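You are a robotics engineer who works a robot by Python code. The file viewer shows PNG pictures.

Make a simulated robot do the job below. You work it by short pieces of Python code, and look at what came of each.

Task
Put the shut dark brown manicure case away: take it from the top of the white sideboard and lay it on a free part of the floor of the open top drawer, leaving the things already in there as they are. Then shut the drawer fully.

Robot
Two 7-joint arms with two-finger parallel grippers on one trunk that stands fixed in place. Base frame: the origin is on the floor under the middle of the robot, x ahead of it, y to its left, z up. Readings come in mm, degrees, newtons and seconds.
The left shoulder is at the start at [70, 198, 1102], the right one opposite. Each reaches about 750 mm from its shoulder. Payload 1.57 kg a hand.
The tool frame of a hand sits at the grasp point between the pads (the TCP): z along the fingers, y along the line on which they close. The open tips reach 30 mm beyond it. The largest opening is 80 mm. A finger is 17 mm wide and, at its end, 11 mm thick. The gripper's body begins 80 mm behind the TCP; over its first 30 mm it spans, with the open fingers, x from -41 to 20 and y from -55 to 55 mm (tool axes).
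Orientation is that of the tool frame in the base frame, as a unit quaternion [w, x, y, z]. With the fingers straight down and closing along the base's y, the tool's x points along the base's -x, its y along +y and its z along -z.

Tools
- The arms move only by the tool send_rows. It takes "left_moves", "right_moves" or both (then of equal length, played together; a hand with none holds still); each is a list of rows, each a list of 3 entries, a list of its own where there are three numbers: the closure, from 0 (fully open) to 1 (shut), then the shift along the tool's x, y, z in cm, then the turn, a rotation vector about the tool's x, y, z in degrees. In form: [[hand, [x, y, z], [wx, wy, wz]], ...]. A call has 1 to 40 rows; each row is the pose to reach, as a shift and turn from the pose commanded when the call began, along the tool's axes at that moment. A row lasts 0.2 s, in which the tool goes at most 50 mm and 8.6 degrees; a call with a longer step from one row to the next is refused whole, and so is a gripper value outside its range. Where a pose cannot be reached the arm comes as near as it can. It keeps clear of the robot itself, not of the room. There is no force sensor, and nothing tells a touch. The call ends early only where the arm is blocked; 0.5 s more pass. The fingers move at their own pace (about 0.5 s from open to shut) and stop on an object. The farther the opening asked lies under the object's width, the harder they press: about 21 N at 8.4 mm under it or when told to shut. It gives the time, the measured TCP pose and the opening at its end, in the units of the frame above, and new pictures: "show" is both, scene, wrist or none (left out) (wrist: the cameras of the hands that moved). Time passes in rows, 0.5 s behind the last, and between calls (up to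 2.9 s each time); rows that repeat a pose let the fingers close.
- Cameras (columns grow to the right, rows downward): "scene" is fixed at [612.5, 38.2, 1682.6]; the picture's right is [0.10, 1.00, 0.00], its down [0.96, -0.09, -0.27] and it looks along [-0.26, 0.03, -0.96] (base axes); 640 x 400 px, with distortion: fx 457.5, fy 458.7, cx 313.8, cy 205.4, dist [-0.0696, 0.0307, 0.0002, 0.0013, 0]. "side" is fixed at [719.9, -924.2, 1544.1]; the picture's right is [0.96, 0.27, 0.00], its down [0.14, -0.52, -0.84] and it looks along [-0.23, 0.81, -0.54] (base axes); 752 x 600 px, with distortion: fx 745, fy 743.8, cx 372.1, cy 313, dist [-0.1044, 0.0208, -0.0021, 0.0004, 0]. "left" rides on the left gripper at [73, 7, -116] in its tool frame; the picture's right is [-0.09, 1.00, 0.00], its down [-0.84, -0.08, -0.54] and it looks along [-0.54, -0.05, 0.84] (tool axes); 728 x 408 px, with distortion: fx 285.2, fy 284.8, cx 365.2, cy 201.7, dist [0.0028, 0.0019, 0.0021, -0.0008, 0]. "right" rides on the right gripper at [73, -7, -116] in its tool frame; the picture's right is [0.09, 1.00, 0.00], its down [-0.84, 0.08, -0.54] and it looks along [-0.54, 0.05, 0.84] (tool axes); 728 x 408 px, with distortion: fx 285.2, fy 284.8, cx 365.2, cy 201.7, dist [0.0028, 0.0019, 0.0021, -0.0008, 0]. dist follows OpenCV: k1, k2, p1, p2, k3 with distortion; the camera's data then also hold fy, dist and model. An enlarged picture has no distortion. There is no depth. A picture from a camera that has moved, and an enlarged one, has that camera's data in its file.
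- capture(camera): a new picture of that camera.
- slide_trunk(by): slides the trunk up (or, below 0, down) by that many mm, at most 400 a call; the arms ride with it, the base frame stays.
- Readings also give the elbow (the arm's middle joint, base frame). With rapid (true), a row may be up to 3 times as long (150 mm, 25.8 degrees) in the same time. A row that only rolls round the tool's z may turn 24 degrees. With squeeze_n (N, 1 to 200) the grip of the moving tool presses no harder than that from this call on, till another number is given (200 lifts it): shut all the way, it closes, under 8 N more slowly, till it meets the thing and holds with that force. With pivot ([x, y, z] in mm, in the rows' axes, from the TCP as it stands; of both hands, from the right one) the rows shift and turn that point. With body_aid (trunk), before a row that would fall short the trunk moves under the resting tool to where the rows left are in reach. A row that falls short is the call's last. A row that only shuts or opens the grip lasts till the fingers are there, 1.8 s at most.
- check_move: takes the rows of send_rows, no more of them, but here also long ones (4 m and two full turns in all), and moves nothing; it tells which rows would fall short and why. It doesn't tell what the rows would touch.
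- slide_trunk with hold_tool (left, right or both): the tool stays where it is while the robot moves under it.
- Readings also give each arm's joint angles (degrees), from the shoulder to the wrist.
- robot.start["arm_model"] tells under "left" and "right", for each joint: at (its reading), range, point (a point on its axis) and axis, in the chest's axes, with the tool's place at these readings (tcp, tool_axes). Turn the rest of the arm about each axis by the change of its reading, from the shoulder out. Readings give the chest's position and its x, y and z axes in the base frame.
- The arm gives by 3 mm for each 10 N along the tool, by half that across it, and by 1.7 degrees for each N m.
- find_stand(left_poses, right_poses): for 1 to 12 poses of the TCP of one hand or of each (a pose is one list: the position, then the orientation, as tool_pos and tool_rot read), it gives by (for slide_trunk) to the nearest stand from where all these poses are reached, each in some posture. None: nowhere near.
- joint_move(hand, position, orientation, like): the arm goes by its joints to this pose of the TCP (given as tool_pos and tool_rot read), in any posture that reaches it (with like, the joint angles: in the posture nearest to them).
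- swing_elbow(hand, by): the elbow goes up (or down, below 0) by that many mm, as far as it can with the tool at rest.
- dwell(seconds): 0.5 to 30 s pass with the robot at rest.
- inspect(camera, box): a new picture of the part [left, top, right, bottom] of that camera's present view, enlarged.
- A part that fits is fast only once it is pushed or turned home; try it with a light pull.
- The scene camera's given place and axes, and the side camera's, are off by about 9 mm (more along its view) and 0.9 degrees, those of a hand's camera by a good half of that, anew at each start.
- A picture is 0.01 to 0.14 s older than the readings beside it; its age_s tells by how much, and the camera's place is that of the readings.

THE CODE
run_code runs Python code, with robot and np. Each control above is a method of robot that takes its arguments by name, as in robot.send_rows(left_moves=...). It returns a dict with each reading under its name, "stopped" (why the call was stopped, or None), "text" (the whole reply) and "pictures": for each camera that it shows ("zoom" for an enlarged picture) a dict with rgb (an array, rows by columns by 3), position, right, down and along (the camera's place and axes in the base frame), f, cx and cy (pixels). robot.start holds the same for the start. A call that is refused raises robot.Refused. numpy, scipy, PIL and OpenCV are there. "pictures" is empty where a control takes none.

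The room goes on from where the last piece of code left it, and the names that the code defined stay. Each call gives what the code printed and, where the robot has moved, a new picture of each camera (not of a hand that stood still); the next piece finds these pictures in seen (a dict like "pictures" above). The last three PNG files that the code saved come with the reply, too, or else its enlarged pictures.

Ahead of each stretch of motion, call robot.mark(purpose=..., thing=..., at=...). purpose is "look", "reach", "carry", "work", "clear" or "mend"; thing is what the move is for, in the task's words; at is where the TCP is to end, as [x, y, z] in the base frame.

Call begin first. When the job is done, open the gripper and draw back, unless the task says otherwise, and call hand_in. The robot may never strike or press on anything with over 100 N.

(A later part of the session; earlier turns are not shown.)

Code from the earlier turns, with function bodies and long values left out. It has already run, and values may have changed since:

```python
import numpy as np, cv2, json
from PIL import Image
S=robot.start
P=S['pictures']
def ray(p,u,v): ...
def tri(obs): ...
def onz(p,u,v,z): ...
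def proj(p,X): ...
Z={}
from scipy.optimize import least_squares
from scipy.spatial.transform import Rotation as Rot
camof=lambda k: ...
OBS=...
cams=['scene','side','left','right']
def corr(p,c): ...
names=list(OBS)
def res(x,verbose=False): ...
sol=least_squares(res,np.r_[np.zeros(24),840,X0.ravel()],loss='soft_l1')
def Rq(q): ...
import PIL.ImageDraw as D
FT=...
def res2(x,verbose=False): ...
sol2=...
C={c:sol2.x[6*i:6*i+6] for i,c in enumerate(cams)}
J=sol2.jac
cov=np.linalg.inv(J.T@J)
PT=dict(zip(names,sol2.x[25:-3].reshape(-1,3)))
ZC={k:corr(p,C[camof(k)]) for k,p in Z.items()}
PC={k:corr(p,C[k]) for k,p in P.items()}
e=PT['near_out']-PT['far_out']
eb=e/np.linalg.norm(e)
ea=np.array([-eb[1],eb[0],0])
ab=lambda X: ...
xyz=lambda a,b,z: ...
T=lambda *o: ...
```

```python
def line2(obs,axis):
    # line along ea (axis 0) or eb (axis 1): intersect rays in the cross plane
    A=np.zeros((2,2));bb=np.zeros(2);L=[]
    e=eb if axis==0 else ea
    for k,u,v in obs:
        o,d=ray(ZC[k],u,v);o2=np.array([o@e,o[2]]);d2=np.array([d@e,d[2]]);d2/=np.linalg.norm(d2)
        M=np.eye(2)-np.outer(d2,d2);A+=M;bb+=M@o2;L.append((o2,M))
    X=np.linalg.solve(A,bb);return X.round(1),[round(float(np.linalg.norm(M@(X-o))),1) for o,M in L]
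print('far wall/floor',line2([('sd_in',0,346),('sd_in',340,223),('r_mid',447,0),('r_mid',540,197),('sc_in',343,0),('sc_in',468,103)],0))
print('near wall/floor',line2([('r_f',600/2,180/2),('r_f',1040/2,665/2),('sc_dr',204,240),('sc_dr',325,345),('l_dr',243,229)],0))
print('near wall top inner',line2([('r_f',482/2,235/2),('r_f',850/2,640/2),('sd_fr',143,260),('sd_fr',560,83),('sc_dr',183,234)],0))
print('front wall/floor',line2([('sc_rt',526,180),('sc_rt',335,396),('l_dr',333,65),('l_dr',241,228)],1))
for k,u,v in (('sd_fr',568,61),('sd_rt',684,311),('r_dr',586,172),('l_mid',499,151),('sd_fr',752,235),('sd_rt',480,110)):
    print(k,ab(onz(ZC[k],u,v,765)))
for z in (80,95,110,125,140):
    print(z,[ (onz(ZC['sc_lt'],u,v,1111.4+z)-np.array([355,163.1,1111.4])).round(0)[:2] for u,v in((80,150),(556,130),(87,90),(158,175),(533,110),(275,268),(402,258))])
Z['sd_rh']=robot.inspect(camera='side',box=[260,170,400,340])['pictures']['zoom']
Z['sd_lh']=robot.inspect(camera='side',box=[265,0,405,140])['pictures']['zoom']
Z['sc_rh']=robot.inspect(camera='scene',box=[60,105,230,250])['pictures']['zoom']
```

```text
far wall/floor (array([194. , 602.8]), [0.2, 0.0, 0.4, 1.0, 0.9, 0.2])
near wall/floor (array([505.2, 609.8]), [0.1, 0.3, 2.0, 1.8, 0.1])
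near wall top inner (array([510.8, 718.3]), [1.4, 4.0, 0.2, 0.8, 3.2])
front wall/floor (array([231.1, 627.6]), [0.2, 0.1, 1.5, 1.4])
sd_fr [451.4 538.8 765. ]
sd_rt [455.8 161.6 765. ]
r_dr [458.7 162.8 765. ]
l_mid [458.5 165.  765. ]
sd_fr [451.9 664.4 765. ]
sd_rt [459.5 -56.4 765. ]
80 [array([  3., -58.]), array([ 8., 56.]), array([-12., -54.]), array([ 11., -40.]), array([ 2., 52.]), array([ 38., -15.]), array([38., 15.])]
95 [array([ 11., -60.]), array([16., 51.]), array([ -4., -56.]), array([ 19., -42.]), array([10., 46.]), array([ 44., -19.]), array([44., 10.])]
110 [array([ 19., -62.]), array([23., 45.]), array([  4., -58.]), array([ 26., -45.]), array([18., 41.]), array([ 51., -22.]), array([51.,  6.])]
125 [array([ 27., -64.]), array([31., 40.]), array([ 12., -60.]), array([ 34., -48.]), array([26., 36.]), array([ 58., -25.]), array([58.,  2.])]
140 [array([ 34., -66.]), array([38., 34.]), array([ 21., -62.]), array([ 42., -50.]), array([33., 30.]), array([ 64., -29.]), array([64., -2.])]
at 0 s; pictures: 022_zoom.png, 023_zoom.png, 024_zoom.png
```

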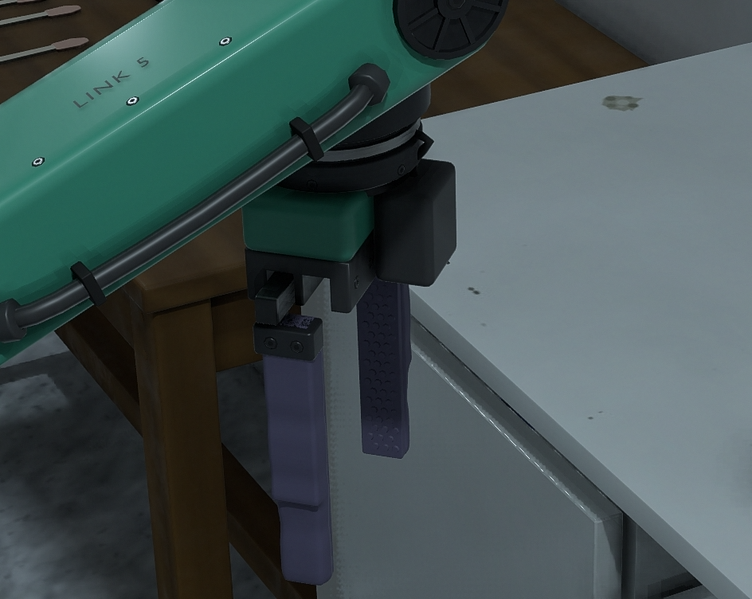

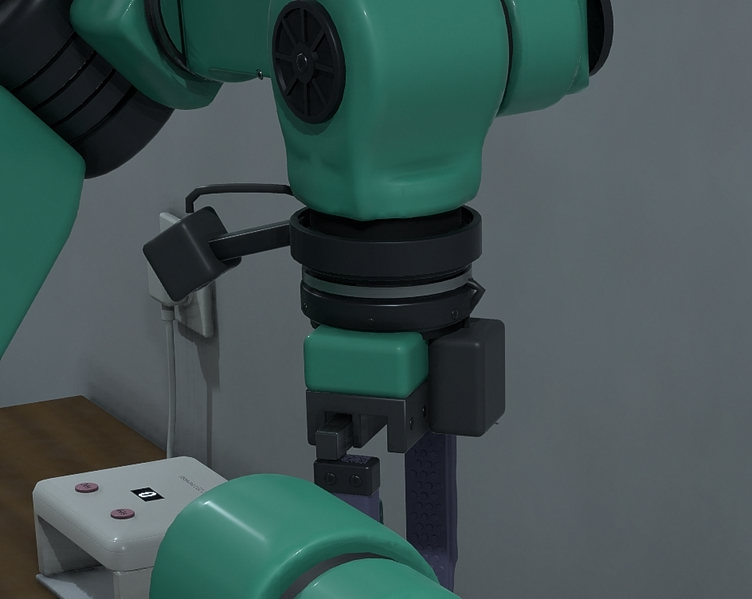

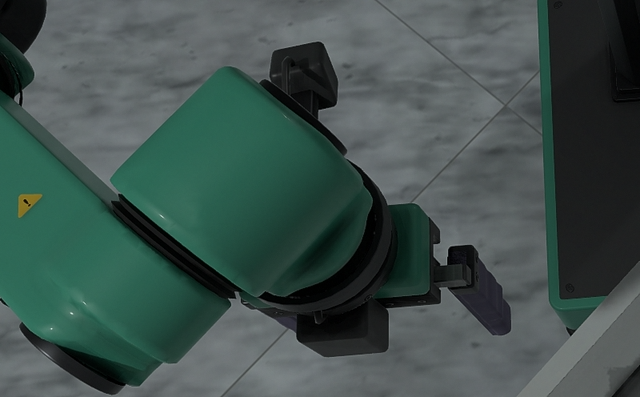

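```python
from scipy.spatial.transform import Slerp
from scipy.interpolate import CubicSpline, BPoly
RD=np.diag([-1.,1,-1])
Rz=lambda d:Rot.from_euler('z',d,degrees=True).as_matrix()
def quat(R):
    q=Rot.from_matrix(R).as_quat();return [q[3],q[0],q[1],q[2]]
cur=dict(S)
def pose(h): return np.array(cur[h+'_tool_pos'],float),Rq(cur[h+'_tool_rot'])
def rows(h,path):
    p0,R0=pose(h)
    return [[float(g),[float(v) for v in R0.T@(np.array(p)-p0)/10],[float(v) for v in np.degrees(Rot.from_matrix(R0.T@R).as_rotvec())]] for g,p,R in path]
def bez(pts,s):
    return BPoly(np.array(pts,float)[:,None,:],[0,1])(s)
def ease(n):
    s=np.arange(1,n+1)/n;return 0.5-0.5*np.cos(np.pi*s)
def curve(pts,R0,R1,n,g0,g1,r0=0,r1=1):
    u=np.linspace(0,1,400);Q=bez(pts,u);L=np.r_[0,np.cumsum(np.linalg.norm(np.diff(Q,axis=0),axis=1))]
    sl=Slerp([0,1],Rot.from_matrix([R0,R1]));out=[]
    for s in ease(n):
        p=bez(pts,np.interp(s*L[-1],L,u));w=np.clip((s-r0)/(r1-r0),0,1)
        out.append((g0+(g1-g0)*s,p,sl(w).as_matrix()))
    return out
def steps(path,h):
    p,R=pose(h);m=[]
    for g,q,Q in path:
        m.append((np.linalg.norm(q-p),np.degrees(Rot.from_matrix(R.T@Q).magnitude())));p,R=q,Q
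    return np.max(m,axis=0).round(1)
def Rpush(t):
    t=np.radians(t);z=np.cos(t)*ea-np.sin(t)*np.array([0,0,1.]);y=-eb;return np.c_[np.cross(y,z),y,z]
yaw=-3.7;cdir=Rz(yaw)@np.array([1.,0,0]);cc=np.array([585,204.9,0])
G=cc-19*cdir+np.array([0,0,846.]);RG=Rz(yaw)@RD
PL=xyz(297,340,637);RP=Rz(-45)@RD
up=np.array([0,0,1.])
Lp=[(0,G+50*up,RG),(0,G,RG),(0,G+50*up,RG),(0,PL+260*up,RP),(0,PL,RP),(0,PL+260*up,RP)]
print(G,PL)
print(robot.check_move(left_moves=rows('left',Lp))['text'])
for t in (25,35,45):
    R=Rpush(t);zt=R[:,2]
    Rp=[(1,xyz(175,350,715)-30*zt,R),(1,xyz(460,350,715)-30*zt,R)]
    print(t,robot.check_move(right_moves=rows('right',Rp))['text'])
```

```text
[566.03960325 206.12611386 846.        ] [450.4386925  -30.23217317 637.        ]
left hand would fall short: row 1, 2, 3, 4, 5, 6 (row 1: joint 1, 2 at its end (1 is at the shoulder); short by 34.0 mm and 0.0 degrees; another posture of the arm reaches the last pose; with body_aid the robot looks for a place from which the rows are in reach)
25 right hand would fall short: row 1 (row 1: joint 5 at its end (1 is at the shoulder); short by 49.0 mm and 13.0 degrees; another posture of the arm reaches the last pose; with body_aid the robot looks for a place from which the rows are in reach)
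35 every row is in reach
45 every row is in reach
at 0 s; pictures: scene, side
```

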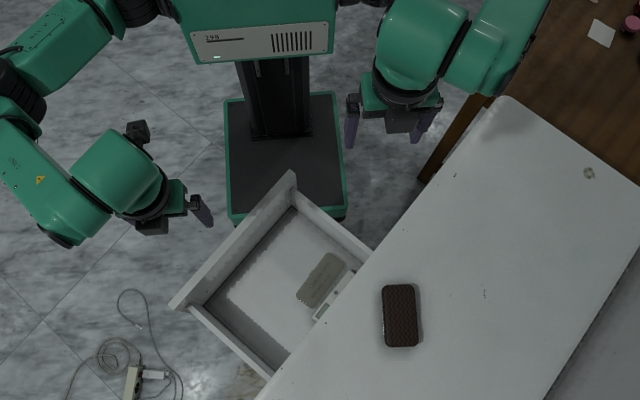

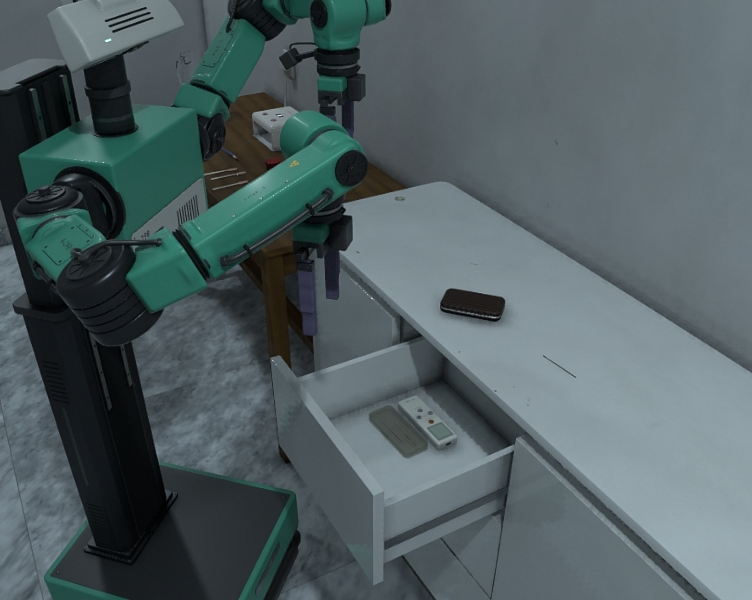

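```python
AM=S['arm_model']
CH=np.array(S['chest position']);CA=np.array(S['chest axes']).T
def fk(h,q,allp=False):
    m=AM[h];R=np.eye(3);t=np.zeros(3);pts=[]
    for i in range(7):
        a=np.array(m['axis'][i]);a=a/np.linalg.norm(a);p=np.array(m['point'][i])
        pts.append(CH+CA@(R@p+t))
        Ri=Rot.from_rotvec(a*np.radians(q[i]-m['at'][i])).as_matrix()
        t=R@(p-Ri@p)+t;R=R@Ri
    p=CH+CA@(R@np.array(m['tcp'])+t);Rt=CA@R@np.array(m['tool_axes']).T
    return (p,Rt,pts) if allp else (p,Rt)
print(fk('left',S['left_joint angles'])[0],fk('right',S['right_joint angles'])[0])
def ik(h,p,R,q0,w=0.002):
    rg=np.array(AM[h]['range'])
    def f(q):
        a,B=fk(h,q);return np.r_[a-p,np.degrees(Rot.from_matrix(R.T@B).as_rotvec())*3,w*(q-q0)]
    s=least_squares(f,np.clip(q0,rg[:,0]+1.1,rg[:,1]-1.1),bounds=(rg[:,0]+1,rg[:,1]-1));return s.x,np.linalg.norm(s.fun[:6])
rng=np.random.default_rng(0);rg=np.array(AM['left']['range'])
for nm,p,R in(('grasp',G+50*up,RG),('place',PL,RP)):
    out=[]
    for i in range(40):
        q,e=ik('left',p,R,rng.uniform(rg[:,0],rg[:,1]))
        if e<1: out.append(q)
    print(nm)
    for q in sorted(out,key=lambda q:q[0]): print(q.round(0),fk('left',q,True)[2][3].round(0))
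```

```text
[ 351.46328243  163.17131011 1113.11980127] [ 423.75580887 -144.26639967 1023.56840331]
grasp
[  62.   19.  -38.   70.   47. -114.   24.] [ 293.  264. 1007.]
[  62.   19.  -38.   70.   47. -114.   24.] [ 293.  264. 1007.]
[  62.  -14.   15.   54.  -21. -114.   -7.] [ 298.  144. 1014.]
[  65.   24.  -46.   71.   55. -111.   28.] [ 292.  281. 1020.]
[ 65. -22.  46.  71. 125. 111. 143.] [ 295.  124. 1019.]
[  69.  -22.   35.   50.  -43. -108.  -14.] [ 299.  120. 1038.]
[  69.   28.  -55.   72.   64. -107.   31.] [ 292.  295. 1035.]
[  78.   29.  -59.   47. -115.  100. -171.] [ 297.  300. 1068.]
[  80.   30.  -66.   47. -109.   98. -170.] [ 297.  302. 1076.]
[ 87.  35. -85.  74.  87. -93.  35.] [ 291.  318. 1094.]
[  90.   32.  -90.   46.  -90.   90. -169.] [ 297.  306. 1104.]
[ 94.  35. -96.  74.  94. -88.  35.] [ 291.  318. 1116.]
[ 112.  -22.  145.   50. -137.  -73.  -14.] [ 298.  120. 1170.]
[ 112.  -22.  146.   50. -138.  -73.  -13.] [ 298.  121. 1172.]
[116. -22. 134.  71.  55.  70. 143.] [ 293.  124. 1189.]
[116. -22. 134.  71.  55.  70. 143.] [ 293.  124. 1189.]
[119. -16. 143.  69.  44.  66. 148.] [ 293.  145. 1204.]
[120. -14. 146.  68.  40.  65. 149.] [ 293.  152. 1207.]
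[120. -14. 146.  68.  40.  65. 149.] [ 293.  152. 1207.]
place
[ 26. -22.  -2.  54. 161.  83. 149.] [196. 104. 907.]
[ 26. -21.  -4.  54. 163.  83. 150.] [198. 107. 906.]
[ 26. -21.  -4.  54. 163.  83. 150.] [198. 107. 906.]
[ 26. -21.  -4.  54. 163.  83. 150.] [198. 107. 906.]
[ 26. -21.  -4.  54. 163.  83. 150.] [198. 107. 906.]
[ 27. -22. -30.  49.  -4. -83.  -8.] [194.  92. 911.]
[ 27. -22. -30.  49.  -4. -83.  -8.] [194.  92. 911.]
[ 27. -22. -30.  49.  -4. -83.  -8.] [194.  92. 911.]
[ 27. -20. -34.  50.   0. -83.  -6.] [196.  99. 909.]
[ 31. -12. -48.  53.  15. -83.   1.] [209. 125. 906.]
[ 31. -12. -49.  54.  16. -83.   1.] [209. 126. 906.]
[  39.   -6.  -41.   44. -159.   79.  167.] [242. 156. 925.]
[  44.   -3.  -53.   42. -146.   76.  171.] [255. 163. 937.]
[  44.   -3.  -53.   42. -146.   76.  171.] [255. 163. 937.]
[  44.   -3.  -53.   42. -146.   76.  171.] [255. 163. 937.]
[ 53.   2. -92.  63.  57. -72.  21.] [270. 181. 952.]
[  78.   -6. -131.   65.   96.  -49.   28.] [ 307.  152. 1033.]
at 0 s; pictures: none, as the robot has not moved
```

```python
qL=np.array(S['left_joint angles'])
RG2=Rz(yaw+180)@RD;RP2=Rz(135)@RD
def sim(h,q0,q1,n=21,show=False):
    p0=fk(h,q0)[0];p1=fk(h,q1)[0];u=(p1-p0)/np.linalg.norm(p1-p0);dv=[];zs=[];tl=[];L=0;pp=p0
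    for s in np.linspace(0,1,n):
        p,R,pts=fk(h,q0+(q1-q0)*s,True);w=p-p0;k=np.clip(w@u,0,np.linalg.norm(p1-p0));dv.append(np.linalg.norm(w-k*u));zs.append(p[2]);tl.append(np.degrees(np.arccos(-R[2,2])));L+=np.linalg.norm(p-pp);pp=p
        if show: print(round(s,2),p.round(0),ab(p)[:2],'tilt',round(tl[-1]),'elbow',pts[3].round(0),'wrist',pts[5].round(0))
    return dict(dev=round(max(dv)),zmin=round(min(zs)),tilt=round(max(tl)),L=round(L))
for nm,R,j7 in(('turned',RG2,11),('same',RG,-169)):
  for dz in(60,100):
    for j3 in(-30,-45,-60,-75,-90,-110,-130):
        q,e=ik('left',G+dz*up,R,np.array([90+(-j3-90)*0.4,30,j3,46,-180-j3,90,j7]))
        print(nm,dz,q.round(0),round(e,1),sim('left',qL,q))
for j3 in(-45,-60,-90,-110,-130):
    q,e=ik('left',PL,RP2,np.array([50,0,j3,46,-180-j3,70,0]));print('place',q.round(0),round(e,1))
```

```text
code14:7: RuntimeWarning: invalid value encountered in arccos
  p,R,pts=fk(h,q0+(q1-q0)*s,True);w=p-p0;k=np.clip(w@u,0,np.linalg.norm(p1-p0));dv.append(np.linalg.norm(w-k*u));zs.append(p[2]);tl.append(np.degrees(np.arccos(-R[2,2])));L+=np.linalg.norm(p-pp);pp=p
Traceback (most recent call last):
  File "code14", line 14, in <module>
    print(nm,dz,q.round(0),round(e,1),sim('left',qL,q))
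                                      ~~~^^^^^^^^^^^^^
  File "code14", line 9, in sim
    return dict(dev=round(max(dv)),zmin=round(min(zs)),tilt=round(max(tl)),L=round(L))
                                                            ~~~~~^^^^^^^^^
ValueError: cannot convert float NaN to integer
at 0 s; pictures: none, as the robot has not moved
```

```python
def sim(h,q0,q1,n=21,show=False):
    p0=fk(h,q0)[0];p1=fk(h,q1)[0];u=(p1-p0)/np.linalg.norm(p1-p0);dv=[];zs=[];tl=[];L=0;pp=p0
    for s in np.linspace(0,1,n):
        p,R,pts=fk(h,q0+(q1-q0)*s,True);w=p-p0;k=np.clip(w@u,0,np.linalg.norm(p1-p0));dv.append(np.linalg.norm(w-k*u));zs.append(p[2]);tl.append(np.degrees(np.arccos(np.clip(-R[2,2],-1,1))));L+=np.linalg.norm(p-pp);pp=p
        if show: print(round(s,2),p.round(0),ab(p)[:2],'tilt',round(tl[-1]),'elbow',pts[3].round(0),'wrist',pts[5].round(0))
    return dict(dev=round(max(dv)),zmin=round(min(zs)),tilt=round(max(tl)),L=round(L))
for nm,R,j7 in(('turned',RG2,11),('same',RG,-169)):
  for dz in(60,100):
    for j3 in(-30,-45,-60,-75,-90,-110,-130):
        q,e=ik('left',G+dz*up,R,np.array([90+(-j3-90)*0.4,30,j3,46,-180-j3,90,j7]))
        print(nm,dz,q.round(0),round(e,1),sim('left',qL,q))
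for j3 in(-45,-60,-90,-110,-130):
    q,e=ik('left',PL,RP2,np.array([50,0,j3,46,-180-j3,70,0]));print('place',q.round(0),round(e,1))
```

```text
turned 60 [  69.   23.  -31.   50. -140.  110.    4.] 0.0 {'dev': 265, 'zmin': 892, 'tilt': 22, 'L': 703}
turned 60 [  73.   26.  -45.   48. -128.  106.    7.] 0.0 {'dev': 255, 'zmin': 892, 'tilt': 23, 'L': 680}
turned 60 [  79.   29.  -59.   47. -115.  101.    9.] 0.0 {'dev': 244, 'zmin': 891, 'tilt': 26, 'L': 657}
turned 60 [  85.   31.  -74.   46. -102.   96.   10.] 0.0 {'dev': 232, 'zmin': 889, 'tilt': 29, 'L': 637}
turned 60 [ 91.  31. -90.  46. -90.  92.  11.] 0.0 {'dev': 221, 'zmin': 886, 'tilt': 33, 'L': 620}
turned 60 [ 100.   30. -110.   46.  -73.   85.   10.] 0.0 {'dev': 204, 'zmin': 880, 'tilt': 40, 'L': 606}
turned 60 [ 108.   27. -130.   48.  -56.   79.    8.] 0.0 {'dev': 188, 'zmin': 871, 'tilt': 47, 'L': 609}
turned 100 [  74.   22.  -31.   49. -140.  114.    3.] 0.0 {'dev': 266, 'zmin': 923, 'tilt': 22, 'L': 693}
turned 100 [  78.   25.  -44.   47. -128.  110.    6.] 0.0 {'dev': 255, 'zmin': 923, 'tilt': 24, 'L': 670}
turned 100 [  84.   28.  -59.   45. -115.  105.    8.] 0.0 {'dev': 244, 'zmin': 922, 'tilt': 27, 'L': 648}
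turned 100 [  89.   30.  -74.   45. -102.  101.   10.] 0.0 {'dev': 232, 'zmin': 920, 'tilt': 30, 'L': 627}
turned 100 [ 96.  31. -89.  44. -89.  96.  10.] 0.0 {'dev': 221, 'zmin': 917, 'tilt': 35, 'L': 610}
turned 100 [ 104.   30. -110.   45.  -73.   90.    9.] 0.0 {'dev': 204, 'zmin': 911, 'tilt': 41, 'L': 597}
turned 100 [ 112.   27. -130.   46.  -56.   84.    7.] 0.0 {'dev': 188, 'zmin': 902, 'tilt': 48, 'L': 598}
same 60 [  79.   29.  -59.   47. -115.  101. -171.] 0.0 {'dev': 243, 'zmin': 891, 'tilt': 26, 'L': 657}
same 60 [  79.   29.  -59.   47. -115.  101. -171.] 0.0 {'dev': 243, 'zmin': 891, 'tilt': 26, 'L': 657}
same 60 [  79.   29.  -59.   47. -115.  101. -171.] 0.0 {'dev': 243, 'zmin': 891, 'tilt': 26, 'L': 657}
same 60 [  85.   31.  -74.   46. -102.   96. -170.] 0.0 {'dev': 232, 'zmin': 889, 'tilt': 29, 'L': 637}
same 60 [  91.   31.  -90.   46.  -90.   92. -169.] 0.0 {'dev': 221, 'zmin': 886, 'tilt': 33, 'L': 620}
same 60 [ 100.   30. -110.   46.  -73.   85. -170.] 0.0 {'dev': 204, 'zmin': 880, 'tilt': 40, 'L': 606}
same 60 [ 104.   29. -120.   47.  -65.   82. -171.] 0.0 {'dev': 197, 'zmin': 876, 'tilt': 43, 'L': 605}
same 100 [  86.   29.  -64.   45. -110.  104. -171.] 0.0 {'dev': 239, 'zmin': 922, 'tilt': 28, 'L': 640}
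same 100 [  86.   29.  -64.   45. -110.  104. -171.] 0.0 {'dev': 239, 'zmin': 922, 'tilt': 28, 'L': 640}
same 100 [  86.   29.  -64.   45. -110.  104. -171.] 0.0 {'dev': 239, 'zmin': 922, 'tilt': 28, 'L': 640}
same 100 [  89.   30.  -74.   45. -102.  101. -170.] 0.0 {'dev': 232, 'zmin': 920, 'tilt': 30, 'L': 627}
same 100 [  96.   31.  -89.   44.  -89.   96. -170.] 0.0 {'dev': 221, 'zmin': 917, 'tilt': 35, 'L': 610}
same 100 [ 104.   30. -110.   45.  -73.   90. -171.] 0.0 {'dev': 204, 'zmin': 911, 'tilt': 41, 'L': 597}
same 100 [ 105.   29. -113.   45.  -70.   89. -171.] 0.0 {'dev': 202, 'zmin': 910, 'tilt': 42, 'L': 596}
place [  46.   -2.  -57.   41. -143.   75.   -8.] 0.0
place [  51.   -1.  -70.   39. -130.   72.   -5.] 0.0
place [  61.   -2.  -97.   36. -103.   64.   -2.] 0.0
place [  67.   -4. -116.   36.  -85.   58.   -2.] 0.0
place [  73.   -7. -133.   37.  -65.   52.   -3.] 0.0
at 0 s; pictures: none, as the robot has not moved
```

```python
PRE=G+75*up
q,e=ik('left',PRE,RG2,np.array([106,30,-125,46,-60,82,8.]));print(q.round(1),e)
print(sim('left',qL,q,show=True))
print('top back edge',[ab(onz(PC['scene'],u,v,812)) for u,v in((640,243),(545,397))],[ab(onz(PC['side'],u,v,812)) for u,v in((452,184),(750,372))])
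print('top left end',[ab(onz(PC['scene'],u,v,812)) for u,v in((505,96),(640,185))])
print('white device',[onz(PC['side'],272,112,z) for z in(750,800,850,900)])
print('table corner',tri([(PC['side'],268,94),(PC['side'],268,94.01),(PC['scene'],640,0)]) if 0 else [onz(PC['side'],400,186,z) for z in(700,750)])
robot.inspect(camera='side',box=[150,0,480,260]);
```

```text
[ 107.3   28.3 -124.8   47.   -60.7   82.2    8.2] 3.406245936788668e-06
0.0 [ 351.  163. 1113.] [363.9 133.3] tilt 0 elbow [ 143.  358. 1283.] wrist [ 352.  163. 1323.]
0.05 [ 367.  204. 1124.] [403.9 115.4] tilt 5 elbow [ 122.  378. 1271.] wrist [ 356.  221. 1333.]
0.1 [ 377.  245. 1129.] [439.9  93.8] tilt 11 elbow [ 104.  395. 1255.] wrist [ 355.  278. 1336.]
0.15 [ 384.  283. 1127.] [471.3  71.4] tilt 16 elbow [  90.  411. 1236.] wrist [ 351.  333. 1329.]
0.2 [ 388.  316. 1118.] [497.9  51.2] tilt 22 elbow [  80.  424. 1213.] wrist [ 347.  382. 1313.]
0.25 [ 392.  342. 1101.] [519.5  35.6] tilt 27 elbow [  75.  435. 1189.] wrist [ 345.  424. 1289.]
0.3 [ 398.  360. 1080.] [536.2  26.8] tilt 31 elbow [  75.  442. 1165.] wrist [ 347.  457. 1259.]
0.35 [ 406.  369. 1054.] [547.8  25.9] tilt 35 elbow [  80.  447. 1140.] wrist [ 353.  479. 1225.]
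0.4 [ 415.  369. 1027.] [554.6  33.2] tilt 39 elbow [  89.  449. 1118.] wrist [ 365.  491. 1190.]
0.45 [ 427.  360. 1000.] [556.6  48. ] tilt 42 elbow [ 103.  448. 1098.] wrist [ 382.  492. 1156.]
0.5 [440. 343. 974.] [554.1  69. ] tilt 44 elbow [ 121.  444. 1081.] wrist [ 402.  484. 1125.]
0.55 [454. 321. 952.] [547.7  94.2] tilt 45 elbow [ 141.  437. 1069.] wrist [ 426.  467. 1100.]
0.6 [467. 295. 932.] [538.2 121.7] tilt 45 elbow [ 163.  428. 1061.] wrist [ 450.  443. 1080.]
0.65 [478. 268. 916.] [527.2 149.1] tilt 44 elbow [ 186.  417. 1058.] wrist [ 474.  413. 1067.]
0.7 [488. 242. 903.] [516.1 174.8] tilt 41 elbow [ 209.  404. 1060.] wrist [ 496.  380. 1061.]
0.75 [498. 219. 894.] [507.  197.4] tilt 38 elbow [ 230.  389. 1067.] wrist [ 515.  346. 1060.]
0.8 [508. 202. 888.] [501.8 216.2] tilt 33 elbow [ 250.  372. 1078.] wrist [ 531.  313. 1065.]
0.85 [519. 192. 886.] [502.4 231.1] tilt 26 elbow [ 267.  355. 1094.] wrist [ 544.  281. 1074.]
0.9 [532. 189. 889.] [509.8 242.2] tilt 19 elbow [ 280.  336. 1112.] wrist [ 554.  252. 1088.]
0.95 [548. 194. 900.] [524.6 249.9] tilt 10 elbow [ 289.  317. 1133.] wrist [ 561.  227. 1107.]
1.0 [566. 206. 921.] [545.9 254.7] tilt 0 elbow [ 295.  297. 1156.] wrist [ 566.  206. 1131.]
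{'dev': 192, 'zmin': 886, 'tilt': 45, 'L': 602}
top back edge [array([ 845.4, -144.8,  812. ]), array([848.1, 215.4, 812. ])] [array([ 847.6, -217. ,  812. ]), array([846.3, 645.9, 812. ])]
top left end [array([ 462.5, -239.9,  812. ]), array([ 787.2, -252.4,  812. ])]
white device [array([-268.7, 1331.3,  750. ]), array([-206.2, 1188.2,  800. ]), array([-143.7, 1045.1,  850. ]), array([-81.2, 901.9, 900. ])]
table corner [array([266.3, 957.5, 700. ]), array([293.2, 845.2, 750. ])]
at 0 s; pictures: 030_zoom.png
```

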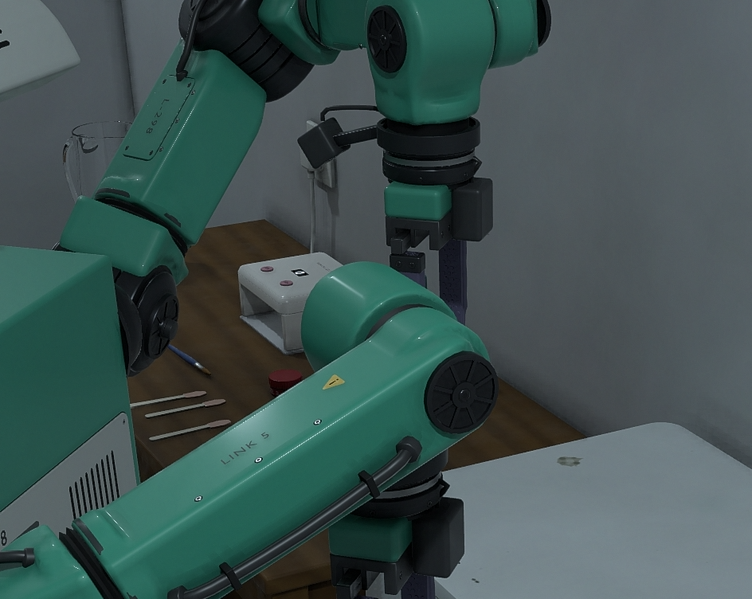

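```python
PRE=G+100*up
q,e=ik('left',PRE,RG2,np.array([110,28,-125,46,-60,85,8.]));print(q.round(1),e,sim('left',qL,q))
robot.mark(purpose='reach',thing='dark brown manicure case',at=[float(v) for v in G.round(0)])
try:
    cur=robot.joint_move(hand='left',position=[float(v) for v in PRE],orientation=[float(v) for v in quat(RG2)],like=[float(v) for v in q])
    print(cur['text'])
except robot.Refused as ex: print('refused',ex)
```

```text
[ 109.8   27.8 -124.9   45.9  -59.9   85.1    7.7] 1.819101210170906e-06 {'dev': 192, 'zmin': 905, 'tilt': 46, 'L': 596}
t: 5.1
left_tool_pos: [566.3, 205.5, 946.2]
left_tool_rot: [0.001, 0.999, -0.034, -0.001]
left_grip_width: 79.9
left_joint angles: [108.4, 29.6, -119.4, 47.2, -64.6, 86.7, 8.8]
left_elbow: [290.2, 301.0, 1161.7]
right_tool_pos: [426.2, -144.1, 1020.9]
right_tool_rot: [-0.001, -0.001, 1.0, 0.0]
right_grip_width: 80.1
right_joint angles: [94.8, 45.3, -71.9, 90.8, -86.1, 111.3, -133.3]
right_elbow: [265.5, -357.8, 1126.0]
trunk travel left (down, up): [-675.0, 265.0]
chest position: [3.6, -0.1, 1102.6]
chest axes: [[1.0, 0.0, -0.0032], [0.0, 1.0, 0.0], [0.0032, 0.0, 1.0]]
at 5 s; pictures: scene, left, side
```

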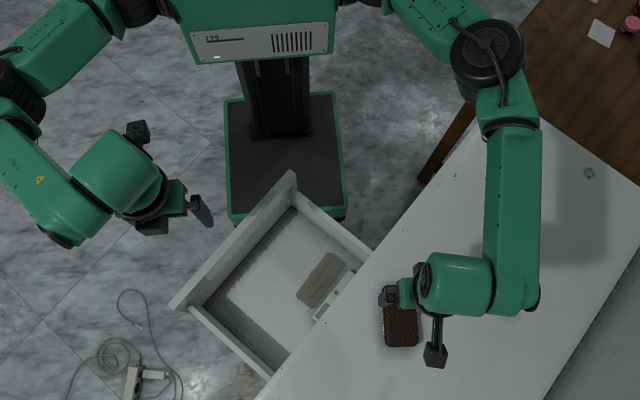

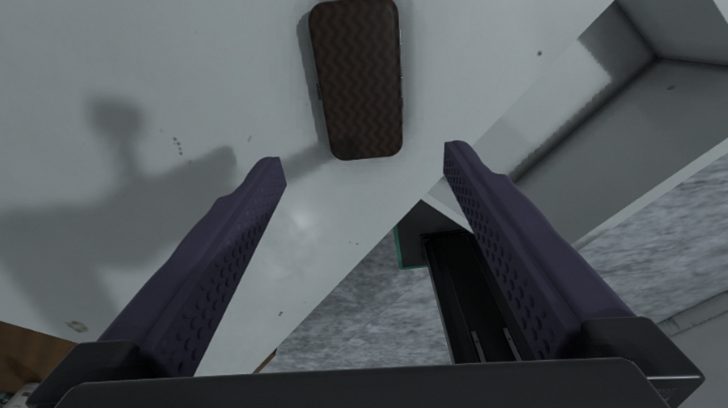

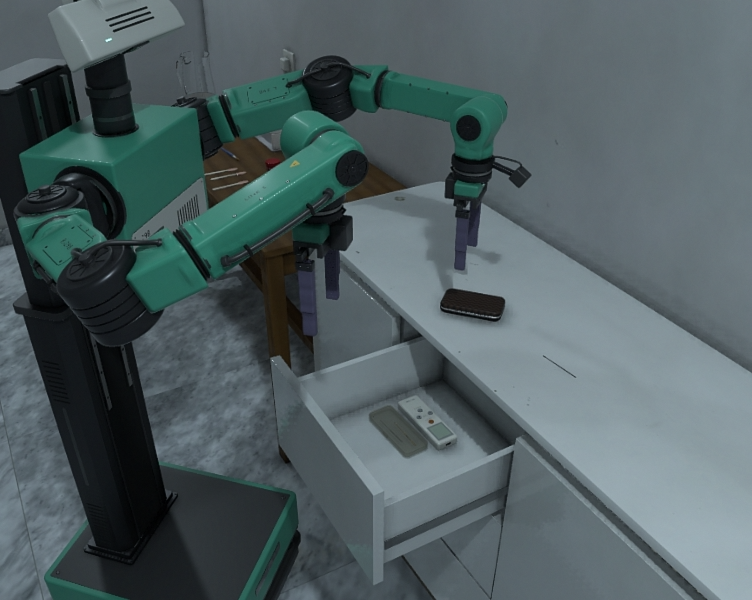

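```python
def hc(p,h):
    # carry the fitted mounting error to the hand camera's present place
    A0=np.array([P[h]['right'],P[h]['down'],P[h]['along']]).T;A1=np.array([p['right'],p['down'],p['along']]).T
    M=A1@np.linalg.inv(A0);return corr(p,np.r_[M@C[h][:3],M@C[h][3:]])
za=robot.inspect(camera='left',box=[150,0,450,170])['pictures']['zoom'];zac=hc(za,'left')
zb=robot.inspect(camera='left',box=[450,0,728,170])['pictures']['zoom'];zbc=hc(zb,'left')
for n in('mark','dots1','dots2','hingeA','hingeB'):print(n,proj(zac,PT[n]).round(1))
print('dot',proj(zbc,PT['dot']).round(1))
PL=xyz(297,345,637)
Lp=[(0,G,RG2),(0,G+50*up,RG2),(0,PL+240*up,RP2),(0,PL,RP2),(0,PL+240*up,RP2)]
print(robot.check_move(left_moves=rows('left',Lp))['text'])
```

```text
mark [245.7 334.6]
dots1 [ 80. 370.]
dots2 [ 66.  334.9]
hingeA [618.  297.7]
hingeB [610.5  67.1]
dot [277.7 125. ]
every row is in reach
at 5 s; pictures: scene, side, 033_zoom.png, 034_zoom.png
```

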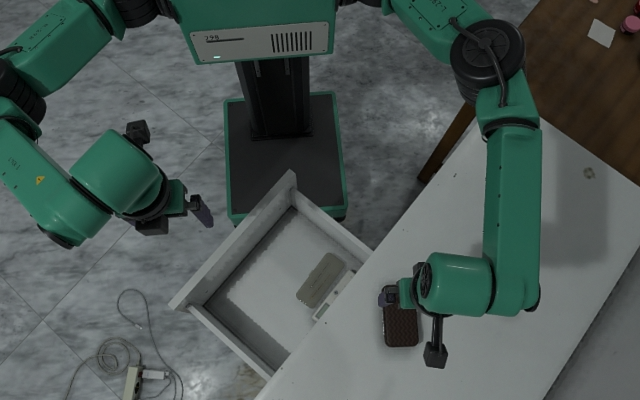

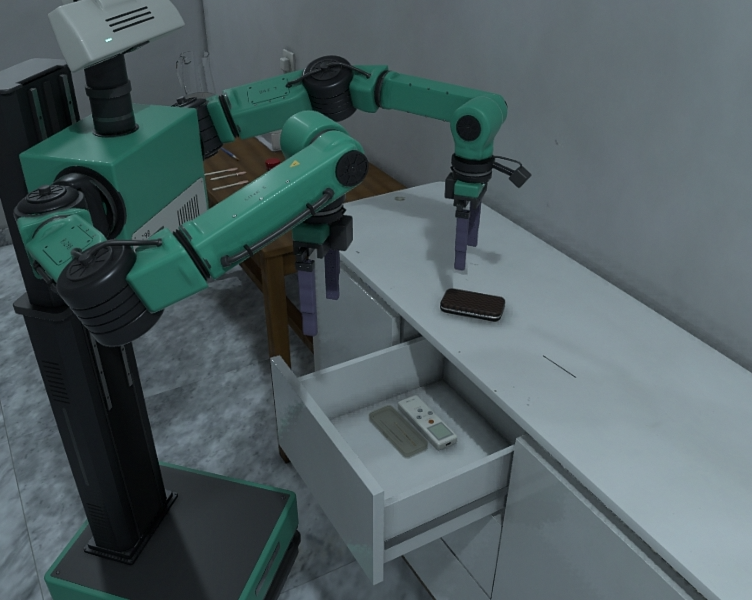

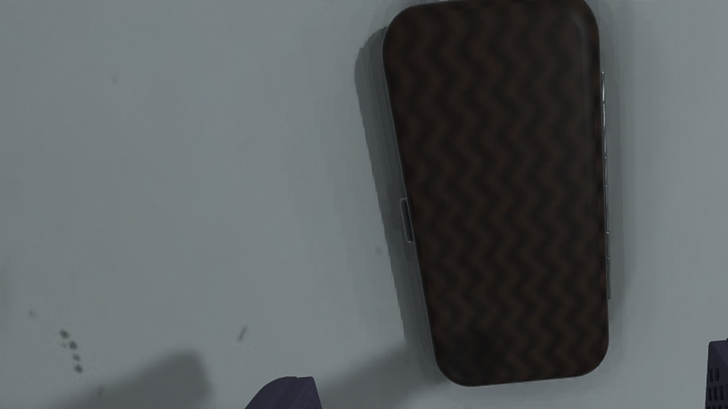

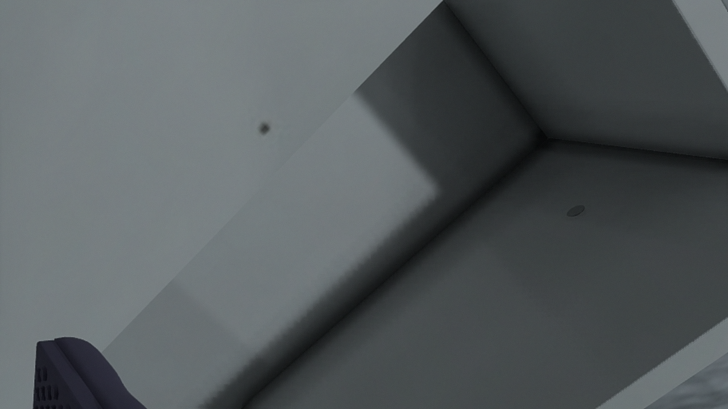

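```python
Z['sd_lt2']=robot.inspect(camera='side',box=[420,215,520,330])['pictures']['zoom']
NEW=[(za,'mark',242.5,333),(za,'dots1',79,369),(za,'dots2',64,334),(za,'hingeA',610,298),(za,'hingeB',603,72),(zb,'dot',264.5,128.5)]
A0=np.array([P['left']['right'],P['left']['down'],P['left']['along']]).T
def res3(x,verbose=False):
    d=x[-6:];r=list(res2(x[:-6],False));c=x[12:18];X=x[25:-9].reshape(-1,3)
    r+=list(d[:3]/0.6)+list(d[3:]/0.15)
    for p,n,u,v in NEW:
        M=np.array([p['right'],p['down'],p['along']]).T@np.linalg.inv(A0)
        o,dd=ray(corr(p,np.r_[M@c[:3],M@c[3:]]+d),u,v);w=X[names.index(n)]-o;w=w-dd*(w@dd);r+=list(w/0.4)
        if verbose: print(n,w.round(1),X[names.index(n)].round(1))
    return np.array(r)
sol3=least_squares(res3,np.r_[sol2.x,np.zeros(6)],loss='soft_l1');res3(sol3.x,True)
J=sol3.jac;cov=np.linalg.inv(J.T@J);print('ztop',sol3.x[24],np.sqrt(cov[24,24]),sol3.x[-9:].round(2))
C={c:sol3.x[6*i:6*i+6] for i,c in enumerate(cams)};print({c:v.round(2) for c,v in C.items()})
PT=dict(zip(names,sol3.x[25:-9].reshape(-1,3)))
ZC={k:corr(p,C[camof(k)]) for k,p in Z.items()};PC={k:corr(p,C[k]) for k,p in P.items()}
for n in('far_out','far_in','near_out','near_in','plus','gold'):print(n,ab(PT[n]))
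print('far wall/floor',line2([('sd_in',0,346),('sd_in',340,223),('r_mid',447,0),('r_mid',540,197),('sc_in',343,0),('sc_in',468,103)],0))
zac=hc(za,'left');zbc=hc(zb,'left');ZC['l2a']=zac;ZC['l2b']=zbc
print('front near floor corner',T(('l2b',547,139),('sc_dr',203,239),('l_dr',241,228)))
zt=sol3.x[24]
print('case',[onz(zac,u,v,zt+13) for u,v in((383,60),(432,345),(599,40),(608,340),(520,383))],'clasp',[onz(zac,u,v,zt+9) for u,v in((401,199),(408,242))])
p,R=pose('left')
for sx in(-8.2,8.2):
    for sy in(-40.5,40.5):print(sx,sy,proj(ZC['sd_lt2'],p+R@np.array([sx,sy,30])).round(0))
```

```text
mark [-0.2  0.   0.1] [557.8 309.3 809.9]
dots1 [0.  0.1 0. ] [554.5 374.8 809.9]
dots2 [-0. -0. -0.] [568.  373.2 809.9]
hingeA [ 0.  -0.1  0. ] [552.8 177.5 820.7]
hingeB [ 0.1 -0.  -0. ] [618.3 173.7 820.7]
dot [ 0.  -0.1  0. ] [586.2  71.5 810. ]
ztop 809.925042423696 1.6339410297299546 [ 8.190e+00  4.098e+01  2.990e+01  3.000e-02 -2.300e-01  2.800e-01
 -3.000e-02  2.000e-02  6.000e-02]
{'scene': array([ -4.16,   3.8 , -10.28,   0.41,   0.66,   0.41]), 'side': array([-0.32, -5.24, -2.74, -0.46, -0.05,  0.28]), 'left': array([ 11.75,  -0.09, -11.07,  -0.08,   0.55,  -0.15]), 'right': array([-3.24,  3.62, -1.89, -0.28, -0.71, -0.2 ])}
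far_out [204.7 167.  763.2]
far_in [222.2 166.7 763.4]
near_out [205.2 534.1 763. ]
near_in [222.  534.3 762.9]
plus [440.4 289.1 620.2]
gold [404.9 333.9 602.6]
far wall/floor (array([192.4, 599.3]), [0.3, 0.1, 0.2, 1.0, 0.9, 0.2])
front near floor corner (array([227.1, 507.1, 606. ]), [0.3, 1.5, 1.7])
case [array([631.1, 234.9, 822.9]), array([547.3, 240.5, 822.9]), array([626. , 174.7, 822.9]), array([539.2, 180.2, 822.9]), array([528.3, 212.7, 822.9])] clasp [array([594.3, 239.9, 818.9]), array([581.3, 240.9, 818.9])]
-8.2 -40.5 [357. 162.]
-8.2 40.5 [298. 271.]
8.2 -40.5 [404. 169.]
8.2 40.5 [347. 280.]
at 5 s; pictures: 037_zoom.png
```

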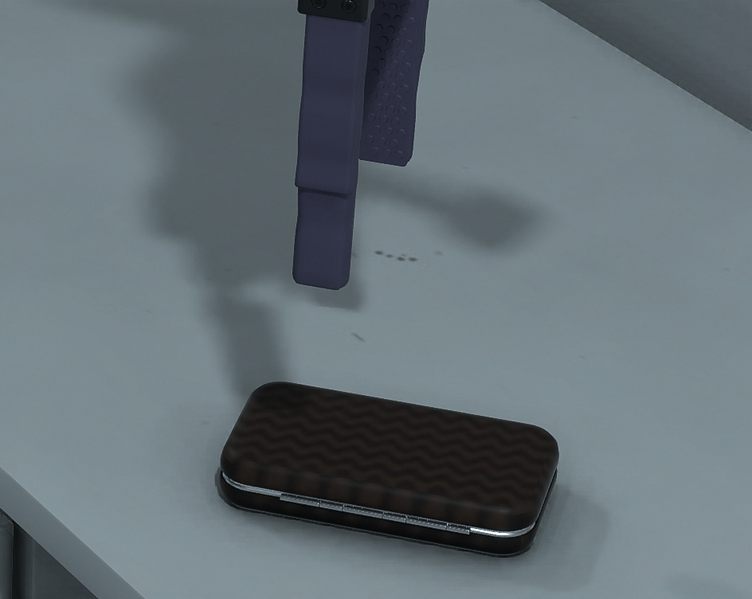

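```python
G=np.array([566.5,207.4,843.5])
p0,R0=pose('left')
path=curve([p0,G+60*up,G],R0,RG2,7,0,0,0,0.6)+[(1,G,RG2)]
print(steps(path,'left'))
robot.mark(purpose='reach',thing='dark brown manicure case',at=[float(v) for v in G.round(0)])
cur=robot.send_rows(left_moves=rows('left',path),squeeze_n=18)
print(cur['text'])
robot.inspect(camera='side',box=[410,240,530,340]);
```

```text
[22.9  0.1]
t: 7.9
left_tool_pos: [565.9, 208.0, 843.5]
left_tool_rot: [-0.001, 1.0, -0.031, 0.001]
left_grip_width: 60.1
left_joint angles: [99.0, 29.2, -124.3, 48.0, -63.4, 73.7, 9.1]
left_elbow: [299.8, 300.5, 1123.4]
right_tool_pos: [426.4, -144.1, 1020.8]
right_tool_rot: [-0.001, 0.0, 1.0, 0.0]
right_grip_width: 80.1
right_joint angles: [94.9, 45.3, -71.9, 90.7, -86.1, 111.4, -133.3]
right_elbow: [263.6, -360.7, 1127.1]
left joints allow a turn about the tool's z of: [180.0, -160.0]
trunk travel left (down, up): [-675.0, 265.0]
chest position: [3.8, 0.3, 1101.2]
chest axes: [[1.0, 0.0, -0.0033], [0.0, 1.0, 0.0], [0.0033, 0.0, 1.0]]
at 8 s; pictures: scene, left, side, 039_zoom.png
```

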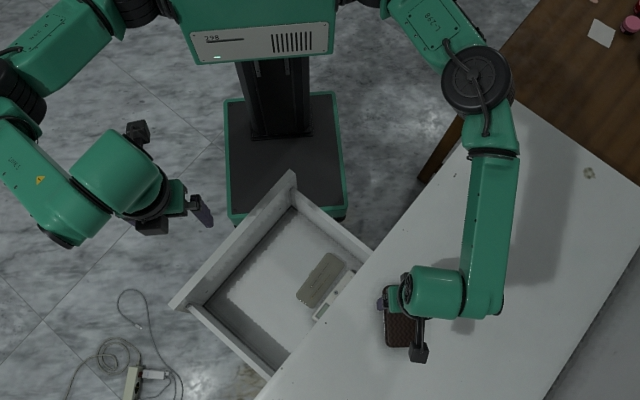

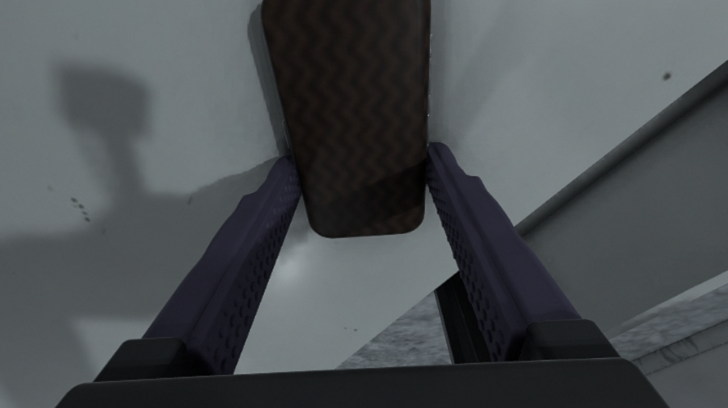

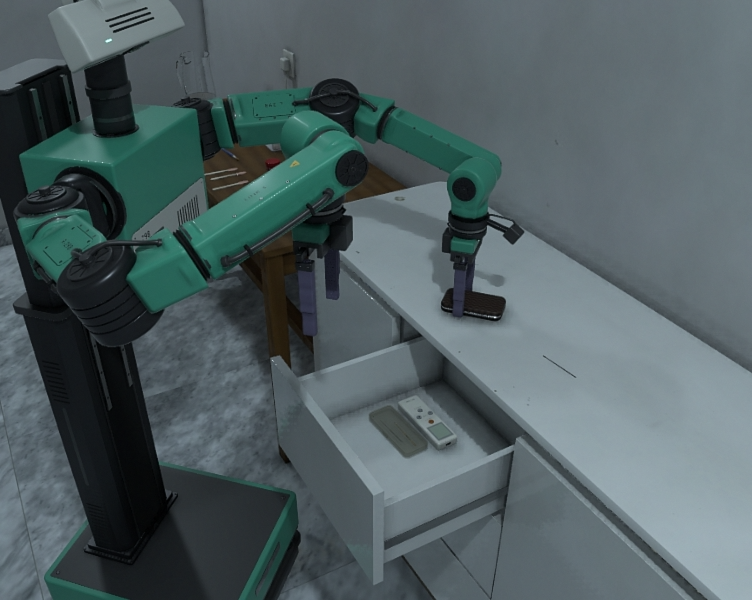

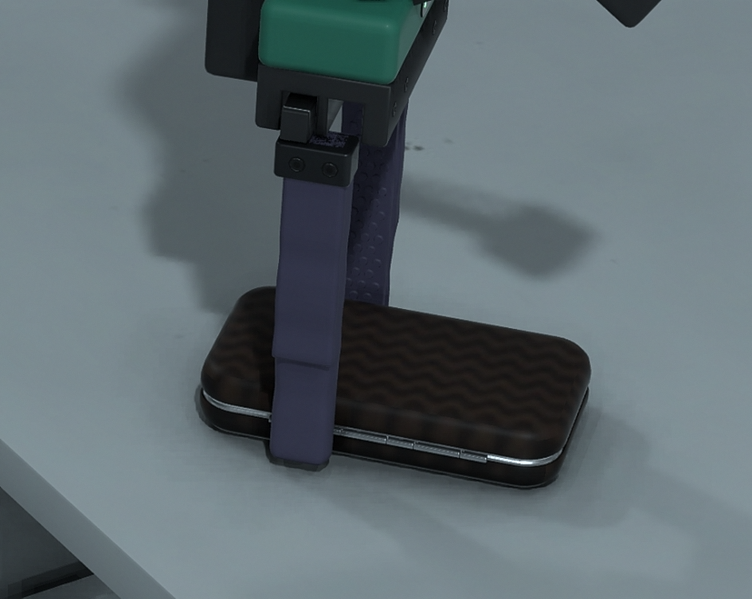

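```python
ZT=810;ZF=599.5
pl,Rl=pose('left');pr,Rr=pose('right')
PL=xyz(297,340,843.5-(ZT-ZF));HOV=PL+45*up
NL=24
Lpath=curve([pl,pl+120*up,xyz(297,340,1000),xyz(297,340,900),HOV],Rl,RP2,NL,1,1,0.08,0.65)
RPU=Rpush(40);tipR=xyz(170,350,705);PRP=tipR-30*RPU[:,2]
NR=16
Rpath=curve([pr,xyz(130,410,930),xyz(100,360,780),PRP],Rr,RPU,NR,0,1,0,0.9);Rpath+= [Rpath[-1]]*(NL-NR)
print(steps(Lpath,'left'),steps(Rpath,'right'))
def box(x,y,z): return [np.array([a,b,c]) for a in x for b in y for c in z]
handpts=np.array(box((-9,9),(-52,52),(30,-70))+box((-41,20),(-57,57),(-80,-120))+box((55,105),(-25,25),(-105,-150))+box((-50,50),(-50,50),(-125,-260)))
casepts=np.array(box((-38,20,76),(-32,0,32),(12,34)))
OB={'top':((450,850),(-250,1000),(0,810)),'front':((204,223),(166,535),(560,764)),'sideF':((223,560),(180,193),(590,740)),'sideN':((223,560),(507,521),(590,740)),'items':((364,475),(222,367),(599,622))}
def clr(pts,p,R):
    W=p+pts@R.T;A=np.c_[W@ea,W@eb,W[:,2]];o={}
    for k,b in OB.items():
        b=np.array(b);o[k]=np.linalg.norm(np.maximum(np.maximum(b[:,0]-A,A-b[:,1]),0),axis=1).min()
    k=min(o,key=o.get);return k,round(o[k])
for (g,p,R),(g2,p2,R2) in zip(Lpath,Rpath):
    a=np.array([p-R[:,2]*s for s in range(-30,260,20)]);b=np.array([p2-R2[:,2]*s for s in range(-30,260,20)])
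    print(ab(p).round(0),clr(casepts,p,R),clr(handpts,p,R),'|',ab(p2).round(0),clr(handpts,p2,R2),'axes apart',round(np.linalg.norm(a[:,None]-b[None],axis=2).min()))
print(robot.check_move(left_moves=rows('left',Lpath+[(1,PL,RP2),(1,PL+250*up,RP2),(1,PL+250*up,RP2)]),right_moves=rows('right',Rpath+[Rpath[-1],Rpath[-1],(1,PRP+290*ea,RPU)]))['text'])
```

```text
[33.8  4.7] [31.5  7.2]
[547. 253. 846.] ('top', 2) ('top', 6) | [ 198.  404. 1018.] ('front', 225) axes apart 380
[547. 254. 852.] ('top', 8) ('top', 12) | [ 192.  404. 1011.] ('front', 217) axes apart 384
[544. 254. 863.] ('top', 19) ('top', 23) | [184. 404. 998.] ('front', 205) axes apart 388
[539. 256. 877.] ('top', 33) ('top', 37) | [174. 403. 981.] ('front', 189) axes apart 391
[529. 259. 893.] ('top', 49) ('top', 53) | [162. 401. 960.] ('front', 168) axes apart 388
[514. 265. 908.] ('top', 64) ('top', 68) | [151. 398. 934.] ('front', 145) axes apart 379
[494. 272. 923.] ('top', 79) ('top', 83) | [141. 393. 906.] ('front', 121) axes apart 364
[470. 280. 934.] ('top', 90) ('top', 94) | [133. 387. 876.] ('front', 98) axes apart 345
[442. 290. 941.] ('top', 97) ('top', 102) | [127. 380. 846.] ('front', 77) axes apart 325
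[411. 300. 943.] ('top', 99) ('top', 103) | [124. 372. 817.] ('front', 59) axes apart 303
[380. 311. 938.] ('top', 96) ('top', 99) | [125. 366. 790.] ('front', 48) axes apart 279
[352. 321. 923.] ('top', 95) ('top', 95) | [128. 360. 766.] ('front', 46) axes apart 252
[329. 329. 899.] ('top', 98) ('top', 90) | [134. 355. 747.] ('front', 42) axes apart 224
[315. 334. 869.] ('front', 92) ('front', 85) | [140. 352. 734.] ('front', 35) axes apart 197
[306. 337. 838.] ('front', 65) ('front', 54) | [145. 350. 727.] ('front', 30) axes apart 171
[301. 338. 808.] ('front', 47) ('front', 30) | [147. 350. 724.] ('front', 28) axes apart 151
[299. 339. 780.] ('front', 44) ('front', 24) | [147. 350. 724.] ('front', 28) axes apart 137
[298. 340. 754.] ('front', 43) ('front', 23) | [147. 350. 724.] ('front', 28) axes apart 130
[297. 340. 732.] ('front', 42) ('front', 22) | [147. 350. 724.] ('front', 28) axes apart 128
[297. 340. 713.] ('front', 42) ('front', 22) | [147. 350. 724.] ('front', 28) axes apart 127
[297. 340. 698.] ('front', 42) ('front', 22) | [147. 350. 724.] ('front', 28) axes apart 127
[297. 340. 687.] ('front', 42) ('front', 17) | [147. 350. 724.] ('front', 28) axes apart 128
[297. 340. 680.] ('front', 42) ('front', 17) | [147. 350. 724.] ('front', 28) axes apart 128
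[297. 340. 678.] ('items', 41) ('front', 17) | [147. 350. 724.] ('front', 28) axes apart 127
right hand would fall short: row 13, 14, 15, 16, 17, 18, 19, 20, 21, 22, 23, 24, 25, 26, 27 (row 13: joint 1, 5 at its end (1 is at the shoulder); short by 5.0 mm and 1.0 degrees; another posture of the arm reaches the last pose; with body_aid the robot looks for a place from which the rows are in reach)
at 8 s; pictures: scene, side
```

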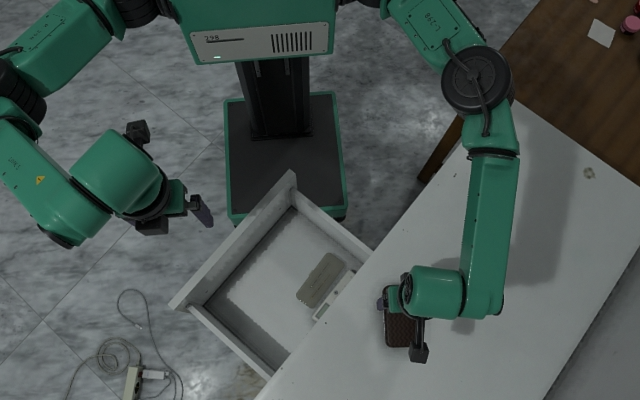

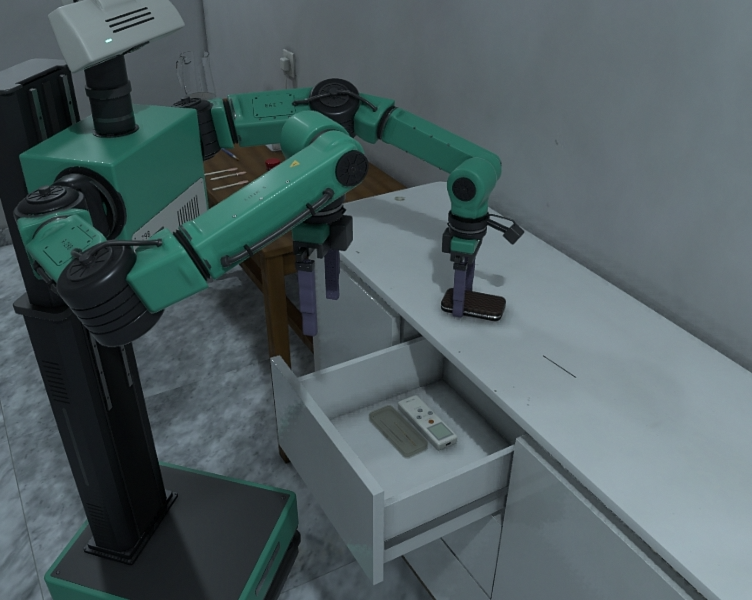

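```python
def rplan(t,b,z,dy=0):
    R=Rz(dy)@Rpush(t);p=xyz(170,b,z)-30*R[:,2]
    path=curve([pr,xyz(140,410,930),xyz(110,b+10,790),p],Rr,R,NR,0,1,0,0.9)
    return R,p,path
for t,b,z,dy in((45,350,705,0),(50,350,705,0),(55,350,705,0),(50,380,705,0),(45,380,705,0),(45,350,705,-15),(45,380,690,0)):
    R,p,path=rplan(t,b,z,dy)
    tx=robot.check_move(right_moves=rows('right',path+[(1,p+290*ea,R),(1,p+200*ea,R)]))['text']
    q,e=ik('right',p,R,np.array(cur['right_joint angles']));q2,e2=ik('right',p+290*ea,R,q)
    print(t,b,z,dy,tx[:150],q.round(0),q2.round(0),clr(handpts[8:],p+284*ea,R))
```

```text
45 350 705 0 right hand would fall short: row 14, 15, 16, 17, 18 (row 14: joint 1, 5 at its end (1 is at the shoulder); short by 12.0 mm and 0.0 degrees; another p [  58.   79. -102.  119. -139.   13. -158.] [  78.   13. -121.   58.  -90.   11. -171.] ('front', 29)
50 350 705 0 right hand would fall short: row 17 (row 17: joint 7 at its end (1 is at the shoulder); short by 14.0 mm and 0.0 degrees; another posture of the arm r [  61.   77. -103.  119. -130.   19. -164.] [  79.   11. -119.   57.  -90.   18. -171.] ('top', 36)
55 350 705 0 right hand would fall short: row 17 (row 17: joint 7 at its end (1 is at the shoulder); short by 31.0 mm and 0.0 degrees; another posture of the arm r [  62.   75. -101.  119. -126.   27. -167.] [  79.    9. -117.   55.  -90.   25. -171.] ('top', 27)
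50 380 705 0 right hand would fall short: row 11, 12, 13, 17, 18 (row 11: joint 3, 7 at its end (1 is at the shoulder); short by 26.0 mm and 6.0 degrees; another p [  90.   73. -134.  113. -118.   11. -171.] [  79.   12. -120.   55.  -90.   17. -171.] ('top', 36)
45 380 705 0 right hand would fall short: row 14, 15, 16, 17, 18 (row 14: joint 1, 5 at its end (1 is at the shoulder); short by 4.0 mm and 0.0 degrees; another po [  87.   75. -133.  113. -125.    4. -167.] [  79.   14. -122.   57.  -90.   10. -171.] ('front', 29)
45 350 705 -15 every row is in reach [   1.   73.  -43.  129. -163.   32. -136.] [  39.   11.  -53.   69. -155.   44. -164.] ('top', 28)
45 380 690 0 right hand would fall short: row 14, 15, 16, 17, 18 (row 14: joint 1, 5 at its end (1 is at the shoulder); short by 17.0 mm and 0.0 degrees; another p [  78.   74. -125.  110. -129.    4. -164.] [  77.   12. -123.   54.  -90.    8. -171.] ('front', 29)
at 8 s; pictures: scene, side
```

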